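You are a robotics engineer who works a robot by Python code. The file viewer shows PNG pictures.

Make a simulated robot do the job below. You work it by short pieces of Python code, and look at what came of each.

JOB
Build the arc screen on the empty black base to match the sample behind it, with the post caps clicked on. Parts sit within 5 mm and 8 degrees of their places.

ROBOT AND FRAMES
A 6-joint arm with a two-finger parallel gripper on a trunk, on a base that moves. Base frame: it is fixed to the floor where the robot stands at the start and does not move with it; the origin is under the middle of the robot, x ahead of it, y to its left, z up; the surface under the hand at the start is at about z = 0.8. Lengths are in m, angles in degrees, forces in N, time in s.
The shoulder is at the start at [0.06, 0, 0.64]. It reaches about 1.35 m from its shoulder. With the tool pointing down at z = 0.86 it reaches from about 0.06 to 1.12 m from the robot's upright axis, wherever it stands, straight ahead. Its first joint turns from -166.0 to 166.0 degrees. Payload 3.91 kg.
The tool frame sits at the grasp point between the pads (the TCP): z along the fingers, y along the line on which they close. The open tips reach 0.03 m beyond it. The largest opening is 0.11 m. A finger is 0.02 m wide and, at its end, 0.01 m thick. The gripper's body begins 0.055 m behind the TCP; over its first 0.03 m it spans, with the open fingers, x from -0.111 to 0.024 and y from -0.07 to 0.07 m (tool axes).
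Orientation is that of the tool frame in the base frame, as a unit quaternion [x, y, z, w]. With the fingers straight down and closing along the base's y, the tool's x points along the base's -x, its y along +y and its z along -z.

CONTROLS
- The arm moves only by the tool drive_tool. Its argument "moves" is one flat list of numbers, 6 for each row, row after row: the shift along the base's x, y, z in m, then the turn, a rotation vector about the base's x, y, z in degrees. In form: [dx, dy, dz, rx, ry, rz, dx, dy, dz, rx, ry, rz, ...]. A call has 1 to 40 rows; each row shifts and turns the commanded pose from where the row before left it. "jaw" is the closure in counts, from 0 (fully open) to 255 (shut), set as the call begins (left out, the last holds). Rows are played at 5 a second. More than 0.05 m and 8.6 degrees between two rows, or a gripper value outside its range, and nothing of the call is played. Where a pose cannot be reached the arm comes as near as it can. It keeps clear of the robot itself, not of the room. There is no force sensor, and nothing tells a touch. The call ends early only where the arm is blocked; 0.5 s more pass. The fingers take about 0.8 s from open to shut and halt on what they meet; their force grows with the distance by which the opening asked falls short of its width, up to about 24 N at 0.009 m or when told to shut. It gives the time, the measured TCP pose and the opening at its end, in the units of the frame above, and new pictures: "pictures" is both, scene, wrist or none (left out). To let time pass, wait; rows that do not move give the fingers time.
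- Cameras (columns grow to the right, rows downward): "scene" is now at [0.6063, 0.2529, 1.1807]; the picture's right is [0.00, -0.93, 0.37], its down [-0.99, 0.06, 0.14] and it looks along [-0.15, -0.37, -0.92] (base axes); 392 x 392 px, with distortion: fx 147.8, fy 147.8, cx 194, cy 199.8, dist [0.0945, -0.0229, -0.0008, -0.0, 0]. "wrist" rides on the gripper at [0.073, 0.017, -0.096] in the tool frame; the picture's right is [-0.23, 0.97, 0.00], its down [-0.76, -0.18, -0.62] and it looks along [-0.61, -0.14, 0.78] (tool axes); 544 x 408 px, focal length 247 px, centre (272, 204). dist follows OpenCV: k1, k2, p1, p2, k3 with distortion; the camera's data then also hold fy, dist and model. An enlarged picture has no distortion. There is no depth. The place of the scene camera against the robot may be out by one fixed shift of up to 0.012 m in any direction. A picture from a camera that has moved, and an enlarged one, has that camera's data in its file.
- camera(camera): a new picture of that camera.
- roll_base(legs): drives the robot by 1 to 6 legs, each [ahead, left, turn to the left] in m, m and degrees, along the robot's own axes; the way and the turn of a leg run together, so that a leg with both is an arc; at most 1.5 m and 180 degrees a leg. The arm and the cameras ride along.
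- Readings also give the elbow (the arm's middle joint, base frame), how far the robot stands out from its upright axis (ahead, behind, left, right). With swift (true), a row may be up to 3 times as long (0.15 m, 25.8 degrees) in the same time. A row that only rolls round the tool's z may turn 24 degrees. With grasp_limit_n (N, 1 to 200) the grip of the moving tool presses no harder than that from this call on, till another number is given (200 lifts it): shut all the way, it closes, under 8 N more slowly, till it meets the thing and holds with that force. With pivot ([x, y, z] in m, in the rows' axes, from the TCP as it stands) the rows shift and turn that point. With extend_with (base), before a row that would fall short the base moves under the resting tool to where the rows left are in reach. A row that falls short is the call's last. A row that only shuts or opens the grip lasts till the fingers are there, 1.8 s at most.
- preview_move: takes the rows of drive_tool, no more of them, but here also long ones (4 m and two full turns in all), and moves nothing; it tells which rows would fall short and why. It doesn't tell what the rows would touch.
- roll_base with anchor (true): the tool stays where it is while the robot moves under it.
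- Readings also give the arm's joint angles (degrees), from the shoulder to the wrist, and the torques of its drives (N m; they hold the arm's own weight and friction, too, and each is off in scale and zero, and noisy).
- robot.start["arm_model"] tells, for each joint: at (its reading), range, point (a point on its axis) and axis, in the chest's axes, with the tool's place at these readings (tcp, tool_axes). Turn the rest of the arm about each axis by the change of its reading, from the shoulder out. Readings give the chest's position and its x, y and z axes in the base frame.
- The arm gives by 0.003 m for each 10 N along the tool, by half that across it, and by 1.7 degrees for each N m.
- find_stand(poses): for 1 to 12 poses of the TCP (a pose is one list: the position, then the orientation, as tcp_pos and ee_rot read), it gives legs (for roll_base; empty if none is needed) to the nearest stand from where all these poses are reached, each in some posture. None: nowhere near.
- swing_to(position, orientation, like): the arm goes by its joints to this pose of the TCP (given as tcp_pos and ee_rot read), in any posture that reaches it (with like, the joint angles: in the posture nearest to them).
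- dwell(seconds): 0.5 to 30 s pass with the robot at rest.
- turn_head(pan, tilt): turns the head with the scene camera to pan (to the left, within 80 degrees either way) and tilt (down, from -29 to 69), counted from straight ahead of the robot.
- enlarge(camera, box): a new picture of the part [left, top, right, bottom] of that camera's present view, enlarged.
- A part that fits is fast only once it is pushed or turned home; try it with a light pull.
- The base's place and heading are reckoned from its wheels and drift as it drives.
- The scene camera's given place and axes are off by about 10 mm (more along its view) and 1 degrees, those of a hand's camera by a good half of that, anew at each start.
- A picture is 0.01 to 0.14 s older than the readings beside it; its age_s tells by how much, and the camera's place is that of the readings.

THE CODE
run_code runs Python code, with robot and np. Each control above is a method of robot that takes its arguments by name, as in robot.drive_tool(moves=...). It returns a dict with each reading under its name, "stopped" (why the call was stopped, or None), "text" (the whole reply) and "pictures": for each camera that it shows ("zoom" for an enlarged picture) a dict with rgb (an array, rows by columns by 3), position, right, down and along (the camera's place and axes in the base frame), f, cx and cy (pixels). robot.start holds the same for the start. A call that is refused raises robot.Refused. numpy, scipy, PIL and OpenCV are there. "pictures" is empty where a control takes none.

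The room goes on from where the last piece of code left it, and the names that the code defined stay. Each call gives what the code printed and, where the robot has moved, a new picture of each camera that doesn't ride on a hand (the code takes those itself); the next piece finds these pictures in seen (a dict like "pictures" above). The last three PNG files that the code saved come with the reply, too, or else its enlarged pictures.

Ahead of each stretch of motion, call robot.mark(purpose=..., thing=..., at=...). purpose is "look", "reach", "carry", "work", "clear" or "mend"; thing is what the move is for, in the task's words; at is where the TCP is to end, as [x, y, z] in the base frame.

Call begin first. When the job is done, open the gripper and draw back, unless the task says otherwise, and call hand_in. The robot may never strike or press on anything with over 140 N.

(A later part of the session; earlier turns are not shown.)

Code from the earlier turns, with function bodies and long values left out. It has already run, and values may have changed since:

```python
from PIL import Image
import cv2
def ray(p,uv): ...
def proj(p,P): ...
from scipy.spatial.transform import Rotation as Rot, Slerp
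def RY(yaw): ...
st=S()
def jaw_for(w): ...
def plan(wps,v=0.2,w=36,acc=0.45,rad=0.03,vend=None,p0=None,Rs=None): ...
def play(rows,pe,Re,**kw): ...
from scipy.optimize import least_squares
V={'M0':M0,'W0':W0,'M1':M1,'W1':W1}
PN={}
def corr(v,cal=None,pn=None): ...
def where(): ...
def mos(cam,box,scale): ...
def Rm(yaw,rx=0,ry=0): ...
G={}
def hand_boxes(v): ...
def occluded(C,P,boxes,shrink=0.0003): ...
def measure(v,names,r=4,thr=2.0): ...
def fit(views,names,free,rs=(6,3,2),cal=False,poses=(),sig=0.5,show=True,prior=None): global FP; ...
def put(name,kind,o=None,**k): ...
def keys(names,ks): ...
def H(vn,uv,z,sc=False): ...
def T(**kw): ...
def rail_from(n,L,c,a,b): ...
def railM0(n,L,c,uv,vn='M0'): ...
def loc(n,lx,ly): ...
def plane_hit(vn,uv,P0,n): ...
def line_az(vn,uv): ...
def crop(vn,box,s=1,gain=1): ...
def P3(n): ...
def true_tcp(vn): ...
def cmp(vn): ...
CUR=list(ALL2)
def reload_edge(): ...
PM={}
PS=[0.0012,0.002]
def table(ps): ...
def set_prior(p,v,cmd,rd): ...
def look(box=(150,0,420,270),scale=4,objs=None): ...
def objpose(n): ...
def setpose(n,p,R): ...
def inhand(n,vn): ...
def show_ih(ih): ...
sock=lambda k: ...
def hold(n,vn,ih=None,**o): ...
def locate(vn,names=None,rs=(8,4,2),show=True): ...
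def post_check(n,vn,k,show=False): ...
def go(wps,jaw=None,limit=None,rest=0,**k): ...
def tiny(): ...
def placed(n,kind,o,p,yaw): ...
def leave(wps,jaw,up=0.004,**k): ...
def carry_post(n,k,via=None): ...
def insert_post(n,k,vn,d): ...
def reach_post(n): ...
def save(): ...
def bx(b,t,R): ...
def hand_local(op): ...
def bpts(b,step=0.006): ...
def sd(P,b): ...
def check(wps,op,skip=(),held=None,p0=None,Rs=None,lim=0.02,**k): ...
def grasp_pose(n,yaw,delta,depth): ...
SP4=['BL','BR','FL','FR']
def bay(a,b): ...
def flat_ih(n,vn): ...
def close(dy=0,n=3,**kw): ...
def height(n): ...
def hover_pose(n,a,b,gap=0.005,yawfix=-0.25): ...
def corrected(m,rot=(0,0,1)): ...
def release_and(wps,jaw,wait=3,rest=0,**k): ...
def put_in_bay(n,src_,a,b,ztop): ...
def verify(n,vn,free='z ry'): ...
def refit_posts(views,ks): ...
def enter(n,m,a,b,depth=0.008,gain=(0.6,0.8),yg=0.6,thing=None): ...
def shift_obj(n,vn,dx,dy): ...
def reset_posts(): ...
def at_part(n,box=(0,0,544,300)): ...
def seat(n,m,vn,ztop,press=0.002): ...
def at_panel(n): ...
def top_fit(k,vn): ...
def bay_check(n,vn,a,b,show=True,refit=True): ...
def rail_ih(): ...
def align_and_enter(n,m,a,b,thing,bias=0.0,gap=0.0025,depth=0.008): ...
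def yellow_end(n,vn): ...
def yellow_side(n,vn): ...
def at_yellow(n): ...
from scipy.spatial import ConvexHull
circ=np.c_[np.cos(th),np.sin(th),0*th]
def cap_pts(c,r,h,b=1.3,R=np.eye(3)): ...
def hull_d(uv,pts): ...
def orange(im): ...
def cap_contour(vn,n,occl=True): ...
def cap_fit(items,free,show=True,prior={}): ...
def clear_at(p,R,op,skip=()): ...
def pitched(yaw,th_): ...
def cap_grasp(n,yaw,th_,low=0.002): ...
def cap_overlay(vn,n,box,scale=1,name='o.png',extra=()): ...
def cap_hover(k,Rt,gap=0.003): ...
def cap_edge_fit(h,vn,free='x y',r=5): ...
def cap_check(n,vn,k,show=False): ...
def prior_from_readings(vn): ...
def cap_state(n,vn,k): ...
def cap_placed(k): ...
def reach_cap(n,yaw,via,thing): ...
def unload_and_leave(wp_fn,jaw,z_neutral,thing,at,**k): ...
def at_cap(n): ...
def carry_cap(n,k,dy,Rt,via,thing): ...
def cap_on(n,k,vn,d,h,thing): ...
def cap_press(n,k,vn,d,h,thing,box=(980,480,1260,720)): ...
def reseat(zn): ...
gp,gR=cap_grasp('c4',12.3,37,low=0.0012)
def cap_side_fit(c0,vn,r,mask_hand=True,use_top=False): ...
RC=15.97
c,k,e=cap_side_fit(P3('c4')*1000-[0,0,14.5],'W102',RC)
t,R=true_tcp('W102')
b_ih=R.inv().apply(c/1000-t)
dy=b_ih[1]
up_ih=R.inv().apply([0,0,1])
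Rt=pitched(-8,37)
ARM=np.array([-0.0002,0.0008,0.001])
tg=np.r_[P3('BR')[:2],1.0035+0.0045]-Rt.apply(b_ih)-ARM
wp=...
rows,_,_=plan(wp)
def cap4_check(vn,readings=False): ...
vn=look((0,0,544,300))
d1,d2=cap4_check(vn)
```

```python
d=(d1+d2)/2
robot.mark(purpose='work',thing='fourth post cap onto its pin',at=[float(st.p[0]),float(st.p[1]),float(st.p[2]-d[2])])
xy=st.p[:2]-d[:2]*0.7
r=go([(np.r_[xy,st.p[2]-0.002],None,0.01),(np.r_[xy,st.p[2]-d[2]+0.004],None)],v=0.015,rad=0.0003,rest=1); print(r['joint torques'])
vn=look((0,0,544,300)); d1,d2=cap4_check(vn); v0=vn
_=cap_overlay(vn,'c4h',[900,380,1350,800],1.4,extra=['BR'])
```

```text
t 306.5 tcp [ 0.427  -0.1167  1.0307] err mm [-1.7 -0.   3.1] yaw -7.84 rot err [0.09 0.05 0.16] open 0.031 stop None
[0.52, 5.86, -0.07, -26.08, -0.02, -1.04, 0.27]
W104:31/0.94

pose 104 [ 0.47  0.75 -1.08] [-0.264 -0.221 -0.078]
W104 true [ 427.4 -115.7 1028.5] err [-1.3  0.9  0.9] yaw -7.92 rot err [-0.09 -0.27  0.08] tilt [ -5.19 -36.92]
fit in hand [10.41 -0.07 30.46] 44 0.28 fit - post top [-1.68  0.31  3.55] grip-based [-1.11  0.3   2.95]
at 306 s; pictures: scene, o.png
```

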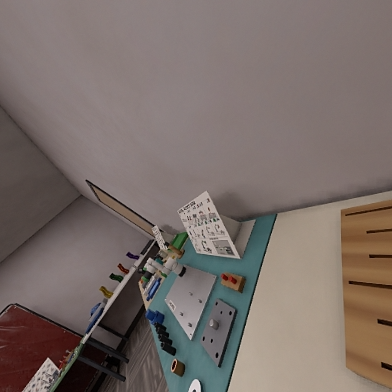

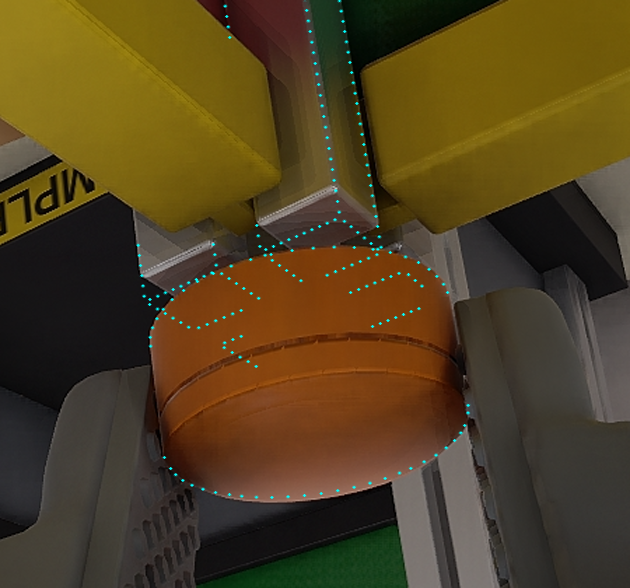

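```python
def relocate(vn,ref,dz_list,names=('BR','yR','yB','prack','sb','sFR','sFL','rack')):
    v=V[vn]; p=v['pose']; t0,R0_=true_tcp(ref); t,R=v['tcp']; best=None
    for dz in dz_list:
        PN[p]=np.r_[t0+[0,0,dz]-t,(R0_*R.inv()).as_rotvec()]; PM[p]=PN[p].copy()
        ms=measure(v,list(names),r=2); sc_=sum(w*len(mm)**.5 for nn,ei,mm,w in ms)
        if best is None or sc_>best[0]: best=(sc_,dz,PN[p].copy())
    print('best dz',best[:2]); PN[p]=best[2]; PM[p]=PN[p].copy(); fit([vn],list(names),[],rs=(4,3,2),poses=[p]); return cmp(vn)
for v_ in ('W103',vn):
    if 'c4h' not in V[v_]['objs']: pass
t,R=relocate(vn,'W103',np.arange(-0.012,-0.005,0.0004))
c,k,e=cap_side_fit((t+R.apply(b_ih))*1000,vn,RC); print('fit in hand',np.round(R.inv().apply(c/1000-t)*1000,2),'fit - post top',np.round(c-P3('BR')*1000,2),'grip-based',np.round((t+R.apply(b_ih)-P3('BR'))*1000,2))
put('c4h','cap',x=c[0],y=c[1],z=c[2]+G['cap.h'],yaw=0)
o1=cap_overlay(vn,'c4h',[900,380,1350,800],1.2,name=None,extra=['BR','yR','yB']); Image.fromarray(np.hstack([crop('W103',[900,380,1350,800],1.2),o1])).save('o.png')
print(st.log[-2]['joint torques'],st.log[-1]['joint torques'])
```

```text
best dz (np.float64(41.987706374833145), np.float64(-0.009600000000000004))
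W104:119/0.68

pose 104 [1.96 0.29 0.77] [-0.153  0.198 -0.226]
W104 true [ 428.9 -116.2 1030.4] err [0.1 0.5 2.7] yaw -8.07 rot err [ 0.02  0.15 -0.07] tilt [ -5.18 -36.49]
fit in hand [10.17 -0.14 30.82] fit - post top [-0.03 -0.23  5.18] grip-based [ 0.15 -0.12  4.72]
[-0.08, 5.68, -0.19, -26.49, -0.02, -1.11, 0.27] [0.52, 5.86, -0.07, -26.08, -0.02, -1.04, 0.27]
at 306 s; pictures: o.png
```

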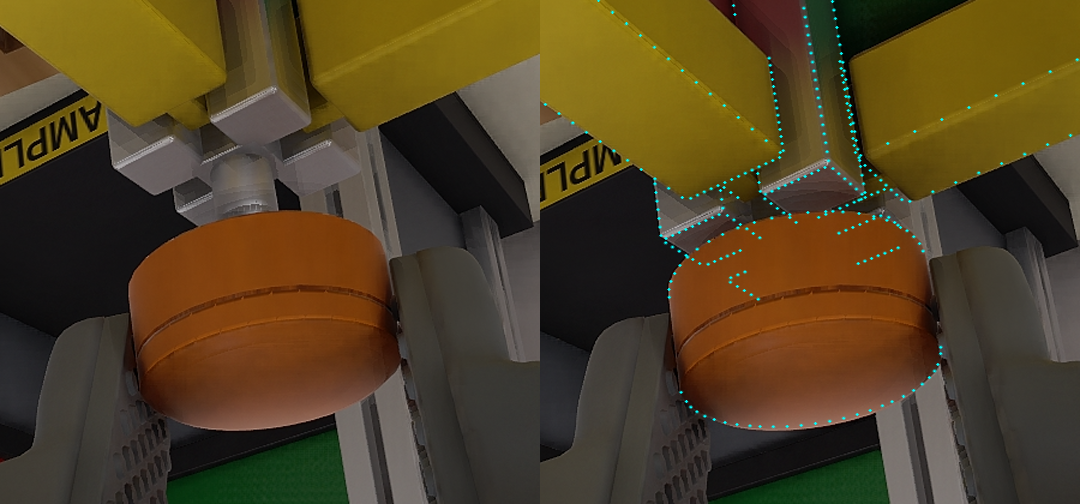

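```python
gap=0.005; zc=st.p[2]-gap; u=Rm(-8)[:2,0]; xy=st.p[:2].copy(); ez=true_tcp(vn)[0][2]-st.p[2]
robot.mark(purpose='work',thing='press the fourth post cap home',at=[float(xy[0]),float(xy[1]),float(zc)])
r=go([(np.r_[xy,zc],None),(np.r_[xy+u*0.001,zc-0.0068],None)],v=0.014,rest=1,rad=0.0005); print(r['joint torques'])
v1=look((0,0,544,300)); t,R=relocate(v1,v0,np.arange(-0.009,-0.002,0.0004))
c,k,e=cap_side_fit((t+R.apply(b_ih))*1000,v1,RC); print('fit in hand',np.round(R.inv().apply(c/1000-t)*1000,2),'fit - post top',np.round(c-P3('BR')*1000,2))
Image.fromarray(np.hstack([crop(v0,[900,380,1350,800],1.2),crop(v1,[900,380,1350,800],1.2)])).save('o.png')
```

```text
t 307.7 tcp [ 0.4278 -0.1173  1.0259] err mm [-1.9 -0.5 10.1] yaw -7.87 rot err [-0.06 -0.41  0.13] open 0.031 stop None
[0.39, 10.69, -0.05, -12.76, -0.43, 1.59, 0.22]
best dz (np.float64(28.223684881530225), np.float64(-0.0030000000000000096))
W105:70/0.55

pose 105 [ 1.85 -1.09  3.04] [-0.027  0.434 -0.074]
W105 true [ 428.7 -115.8 1027.2] err [-1.   1.  11.3] yaw -8.04 rot err [-0.06 -0.03 -0.04] tilt [ -5.24 -36.66]
fit in hand [10.34  0.01 30.35] fit - post top [-0.49  0.29  2.27]
at 308 s; pictures: scene, o.png
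```

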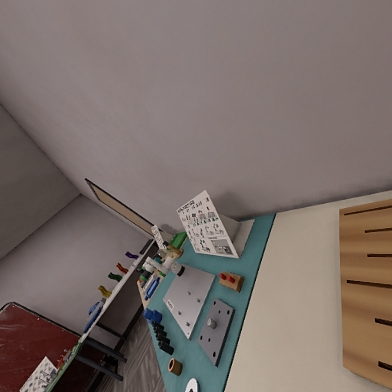

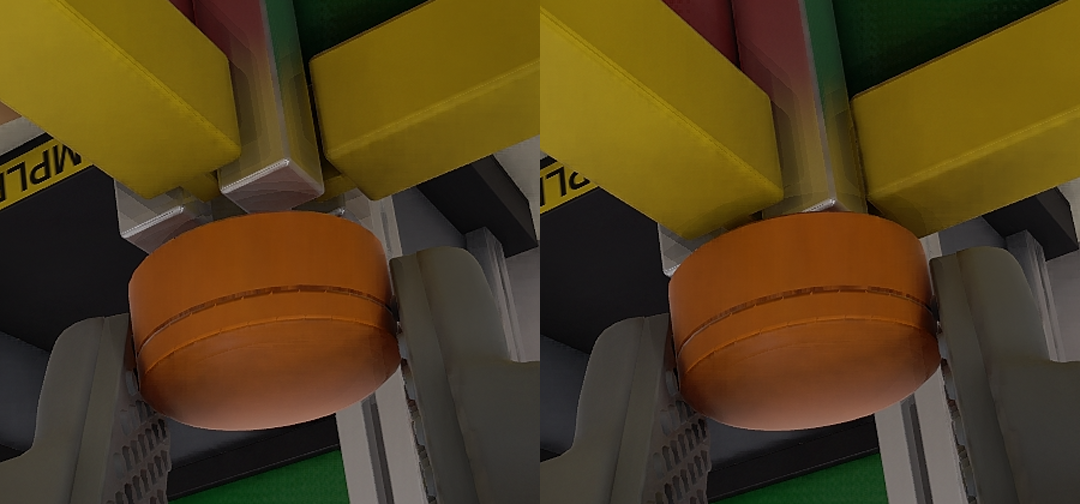

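```python
robot.mark(purpose='work',thing='light pull on the fourth post cap',at=[float(xy[0]),float(xy[1]),float(zc+0.003)])
r=go([(np.r_[xy,zc+0.0035],None)],v=0.02,rest=1); print(r['joint torques'])
v2=look((200,80,350,210))
o=np.array([200*4,80*4]); b=[900,380,1350,800]
Image.fromarray(np.hstack([crop(v1,b,1.2),crop(v2,[b[0]-800,b[1]-320,b[2]-800,b[3]-320],1.2)])).save('o.png'); print(V[v2]['cx'],V[v2]['cy'],V[v1]['cx'],V[v1]['cy'])
```

```text
t 308.7 tcp [ 0.4277 -0.1164  1.0284] err mm [-1.   0.3  2.3] yaw -7.94 rot err [0.12 0.05 0.06] open 0.031 stop None
[-0.41, 4.51, 0.02, -27.73, -0.05, -1.17, 0.27]
288.02912915950236 496.0501668858096 1088.1100434914533 816.08253261859
at 309 s; pictures: scene, o.png
```

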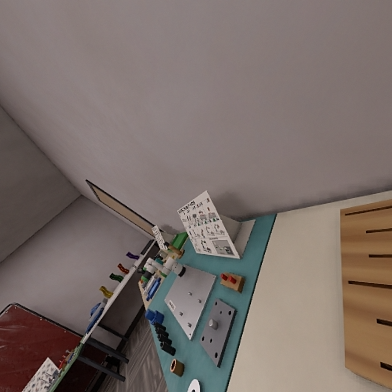

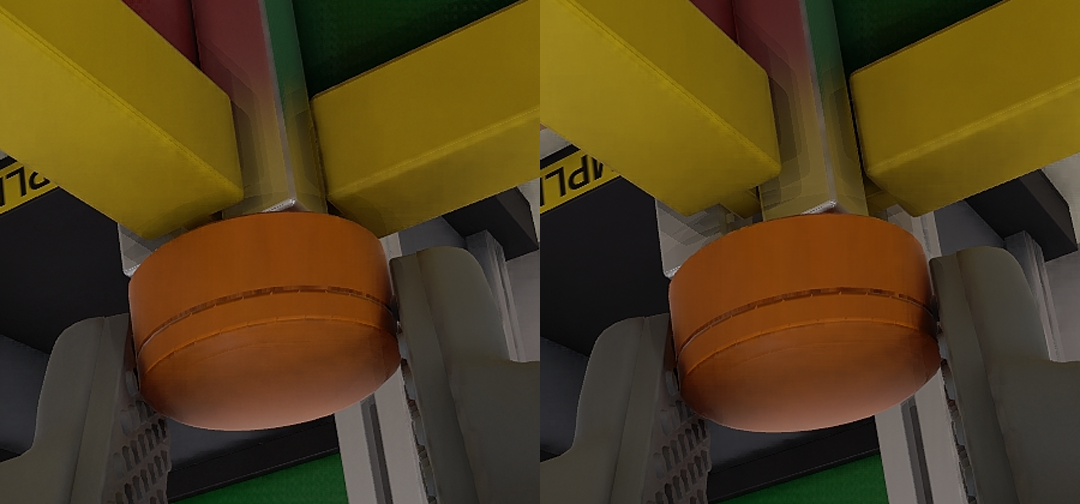

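```python
reseat(zc); cap_placed('BR')
fin=np.array([0.245,-0.06,1.16])
wp=[(np.r_[st.p[:2],1.075],None,0.15),([0.36,-0.095,1.135],pitched(0,22)),(fin,RY(12.4))]
check(wp,0.056,lim=0.03,rad=0.03)
robot.mark(purpose='clear',thing='finished screen',at=list(map(float,fin)))
go([(np.r_[st.p[:2],zc-0.0003],None)],v=0.03)
r=release_and(wp[:1]+[([0.40,-0.107,1.10],pitched(-5,31))],jaw_for(0.056),wait=1,rad=0.02,vend=0.1) if 0 else release_and(wp,jaw_for(0.056),wait=1,rest=1,rad=0.03)
vn=look((0,0,544,300)); Image.fromarray(V[vn]['rgb'][:1100,200:2000]).resize((1440,880),Image.LANCZOS).save('o.png')
```

```text
t 309.7 tcp [ 0.4273 -0.1156  1.0242] err mm [-1.4  1.1  4.6] yaw -7.83 rot err [ 0.05 -0.42  0.17] open 0.031 stop None
[-0.1, 7.51, 0.21, -20.89, -0.2, 0.03, 0.24]
10 rows; tip/yB 2.9@0, tip/kBRc 10.4@0, tip/BR 12.7@0, fin/kBRc 16.8@0, tip/cB 17.2@0, tip/yR 19.7@0, wcam/kFRc 24.4@0, fin/yB 25.1@0, fin/yR 28.4@0, fin/BR 28.7@0, tip/cR 29.2@0
t 310.2 tcp [ 0.4275 -0.1159  1.0243] err mm [-1.2  0.8  2. ] yaw -7.87 rot err [-0.03 -0.05  0.13] open 0.031 stop None
t 313.8 tcp [ 0.2423 -0.0607  1.1616] err mm [-2.7 -0.7  1.6] yaw 12.52 rot err [0.22 0.14 0.12] open 0.056 stop None
at 314 s; pictures: scene, o.png
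```

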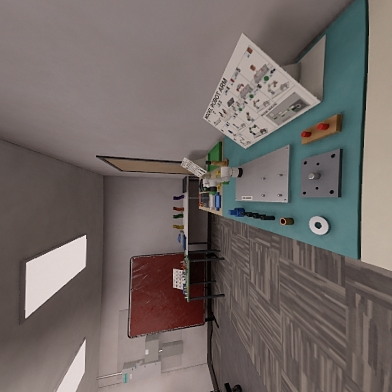

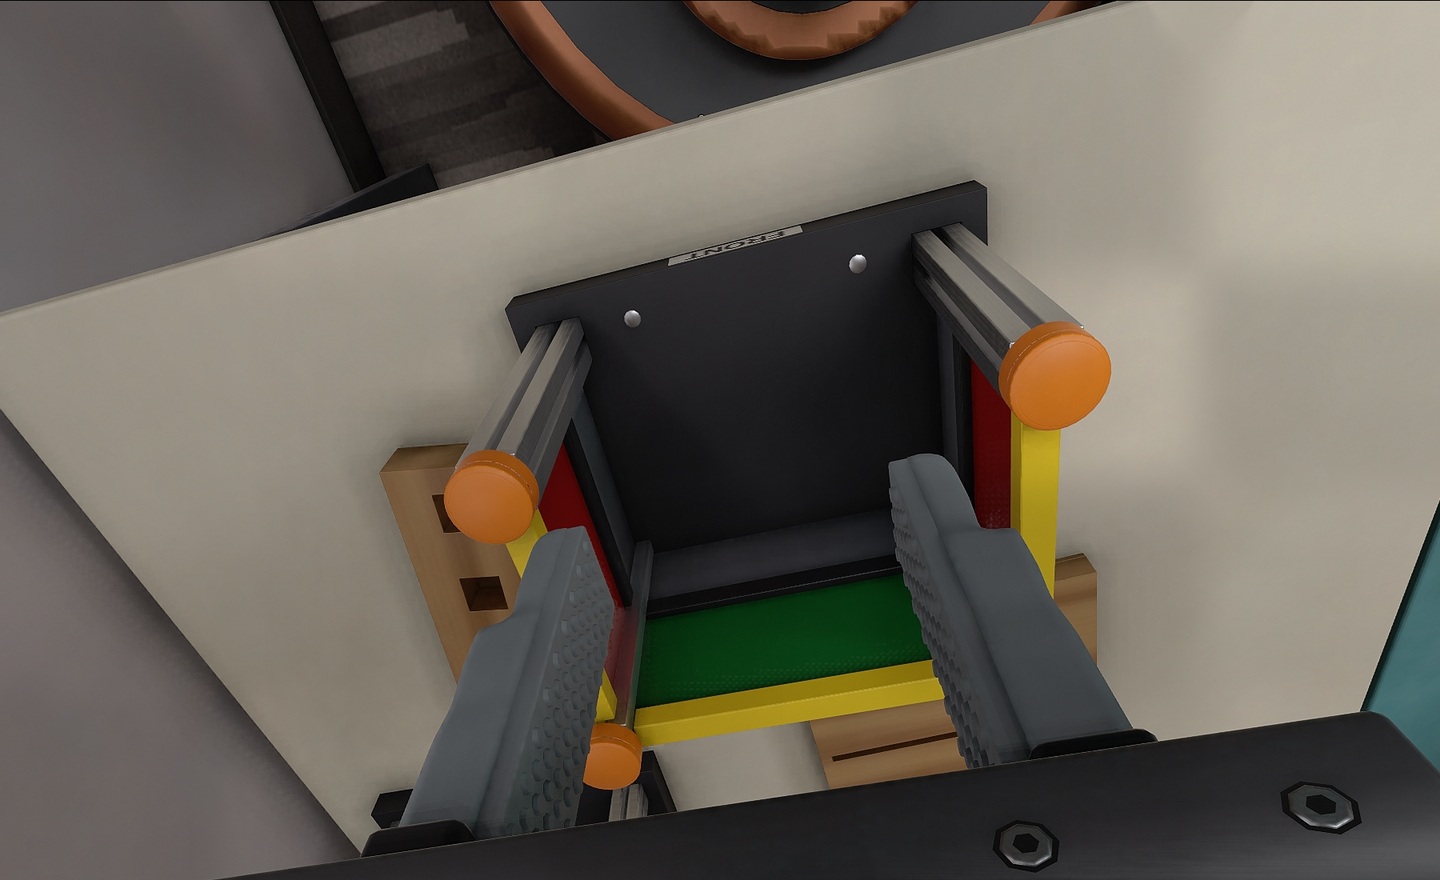

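```python
robot.mark(purpose='clear',thing='finished screen',at=list(map(float,st.p)))
r=play(np.zeros((1,6)),st.p,st.R,jaw=0)
robot.mark(purpose='look',thing='finished screen and sample',at=list(map(float,st.p)))
r=robot.turn_head(pan=0,tilt=-18); st.last=r
vn=look((0,0,544,300)); reset_posts(); locate(vn,['base','prack','rack']+SP4)
parts=['kL','kR','kB','yL','yR','yB']
fit([vn],parts,keys(parts,'z'),rs=(6,3,2))
for k in SP4:
    n='k'+k+'c'; G[n+'.z']=1009.3; q=cap_edge_fit(n,vn,'z',r=7); print(k,'cap top %.1f'%G[n+'.z'],q)
SF=mos('scene',[60,20,340,350],4); Image.fromarray(SF['rgb']).save('o.png')
```

```text
t 314.5 tcp [ 0.2426 -0.0609  1.1616] err mm [-2.4 -0.9  1.6] yaw 12.52 rot err [0.22 0.14 0.12] open 0.1101 stop None
W108:118/0.58

pose 108 [1.19 0.79 0.11] [ 0.025  0.053 -0.092]
W108 true [ 245.3  -59.9 1160.5] err [0.3 0.1 0.5] yaw 12.58 rot err [0.24 0.04 0.18] tilt [0.24 0.04]
W108:50/0.61
kL: z=898.64(1.37)
kR: z=897.70(20.00)
kB: z=898.06(0.30)
yL: z=990.94(0.22)
yR: z=991.43(0.25)
yB: z=991.36(0.14)
BL cap top 1008.4 (47, 0.37, -0.11)
BR cap top 1008.5 (52, 1.1, -0.38)
FL cap top 1008.9 (67, 0.5, 0.25)
FR cap top 1008.4 (99, 0.5, 0.25)
at 316 s; pictures: scene, o.png
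```

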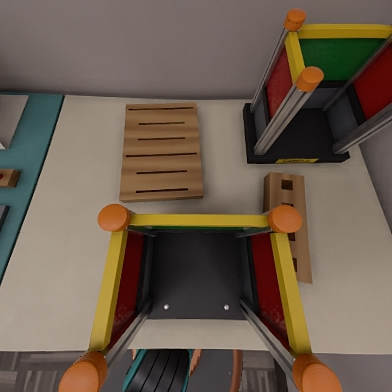

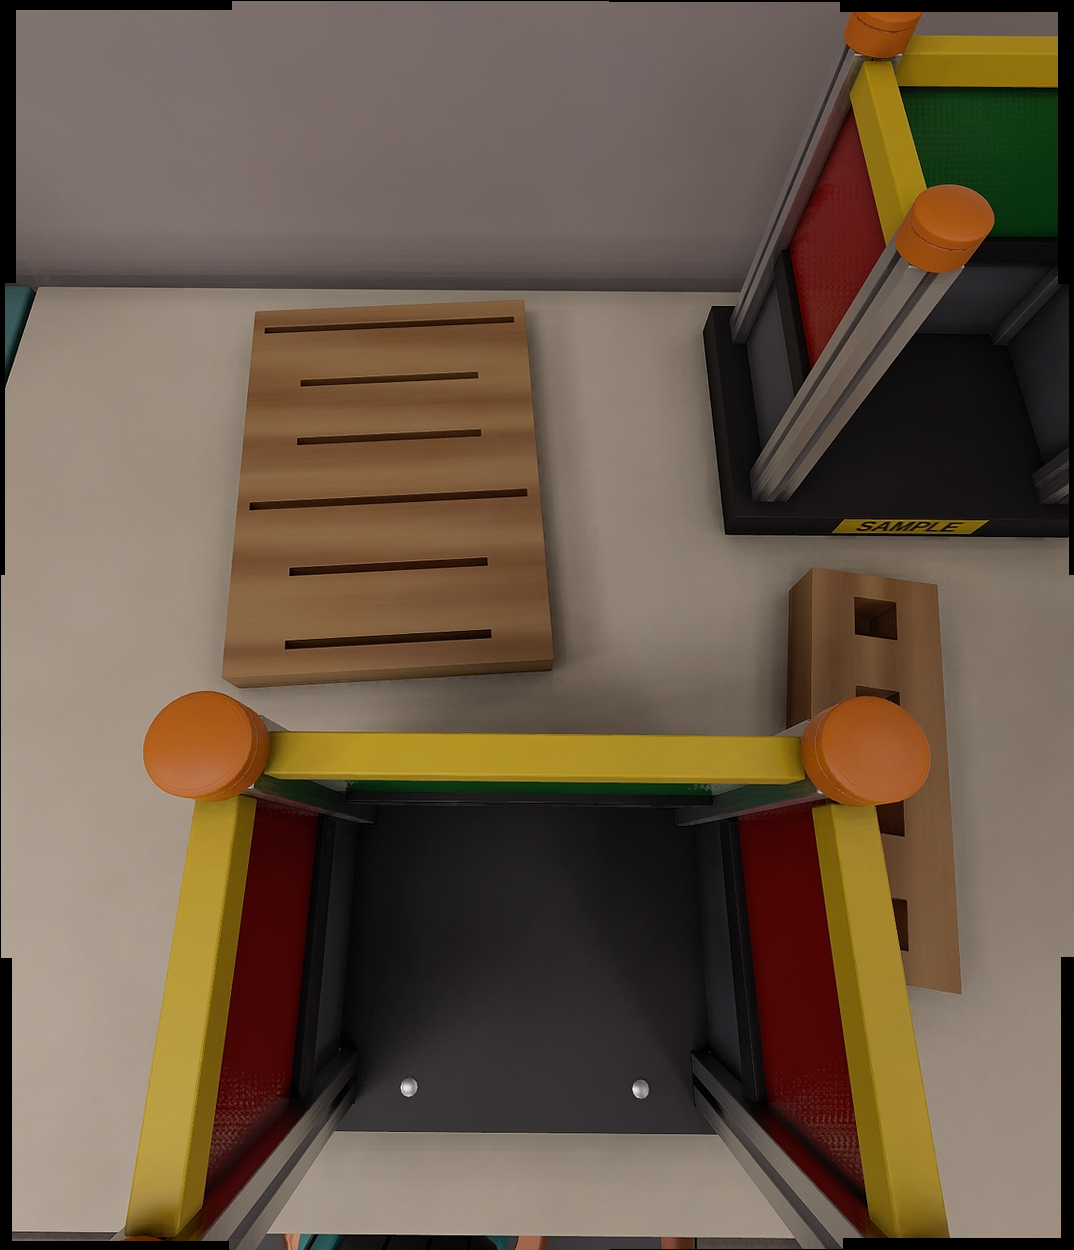

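Request:
hand_in()

```text
Handed in.
```

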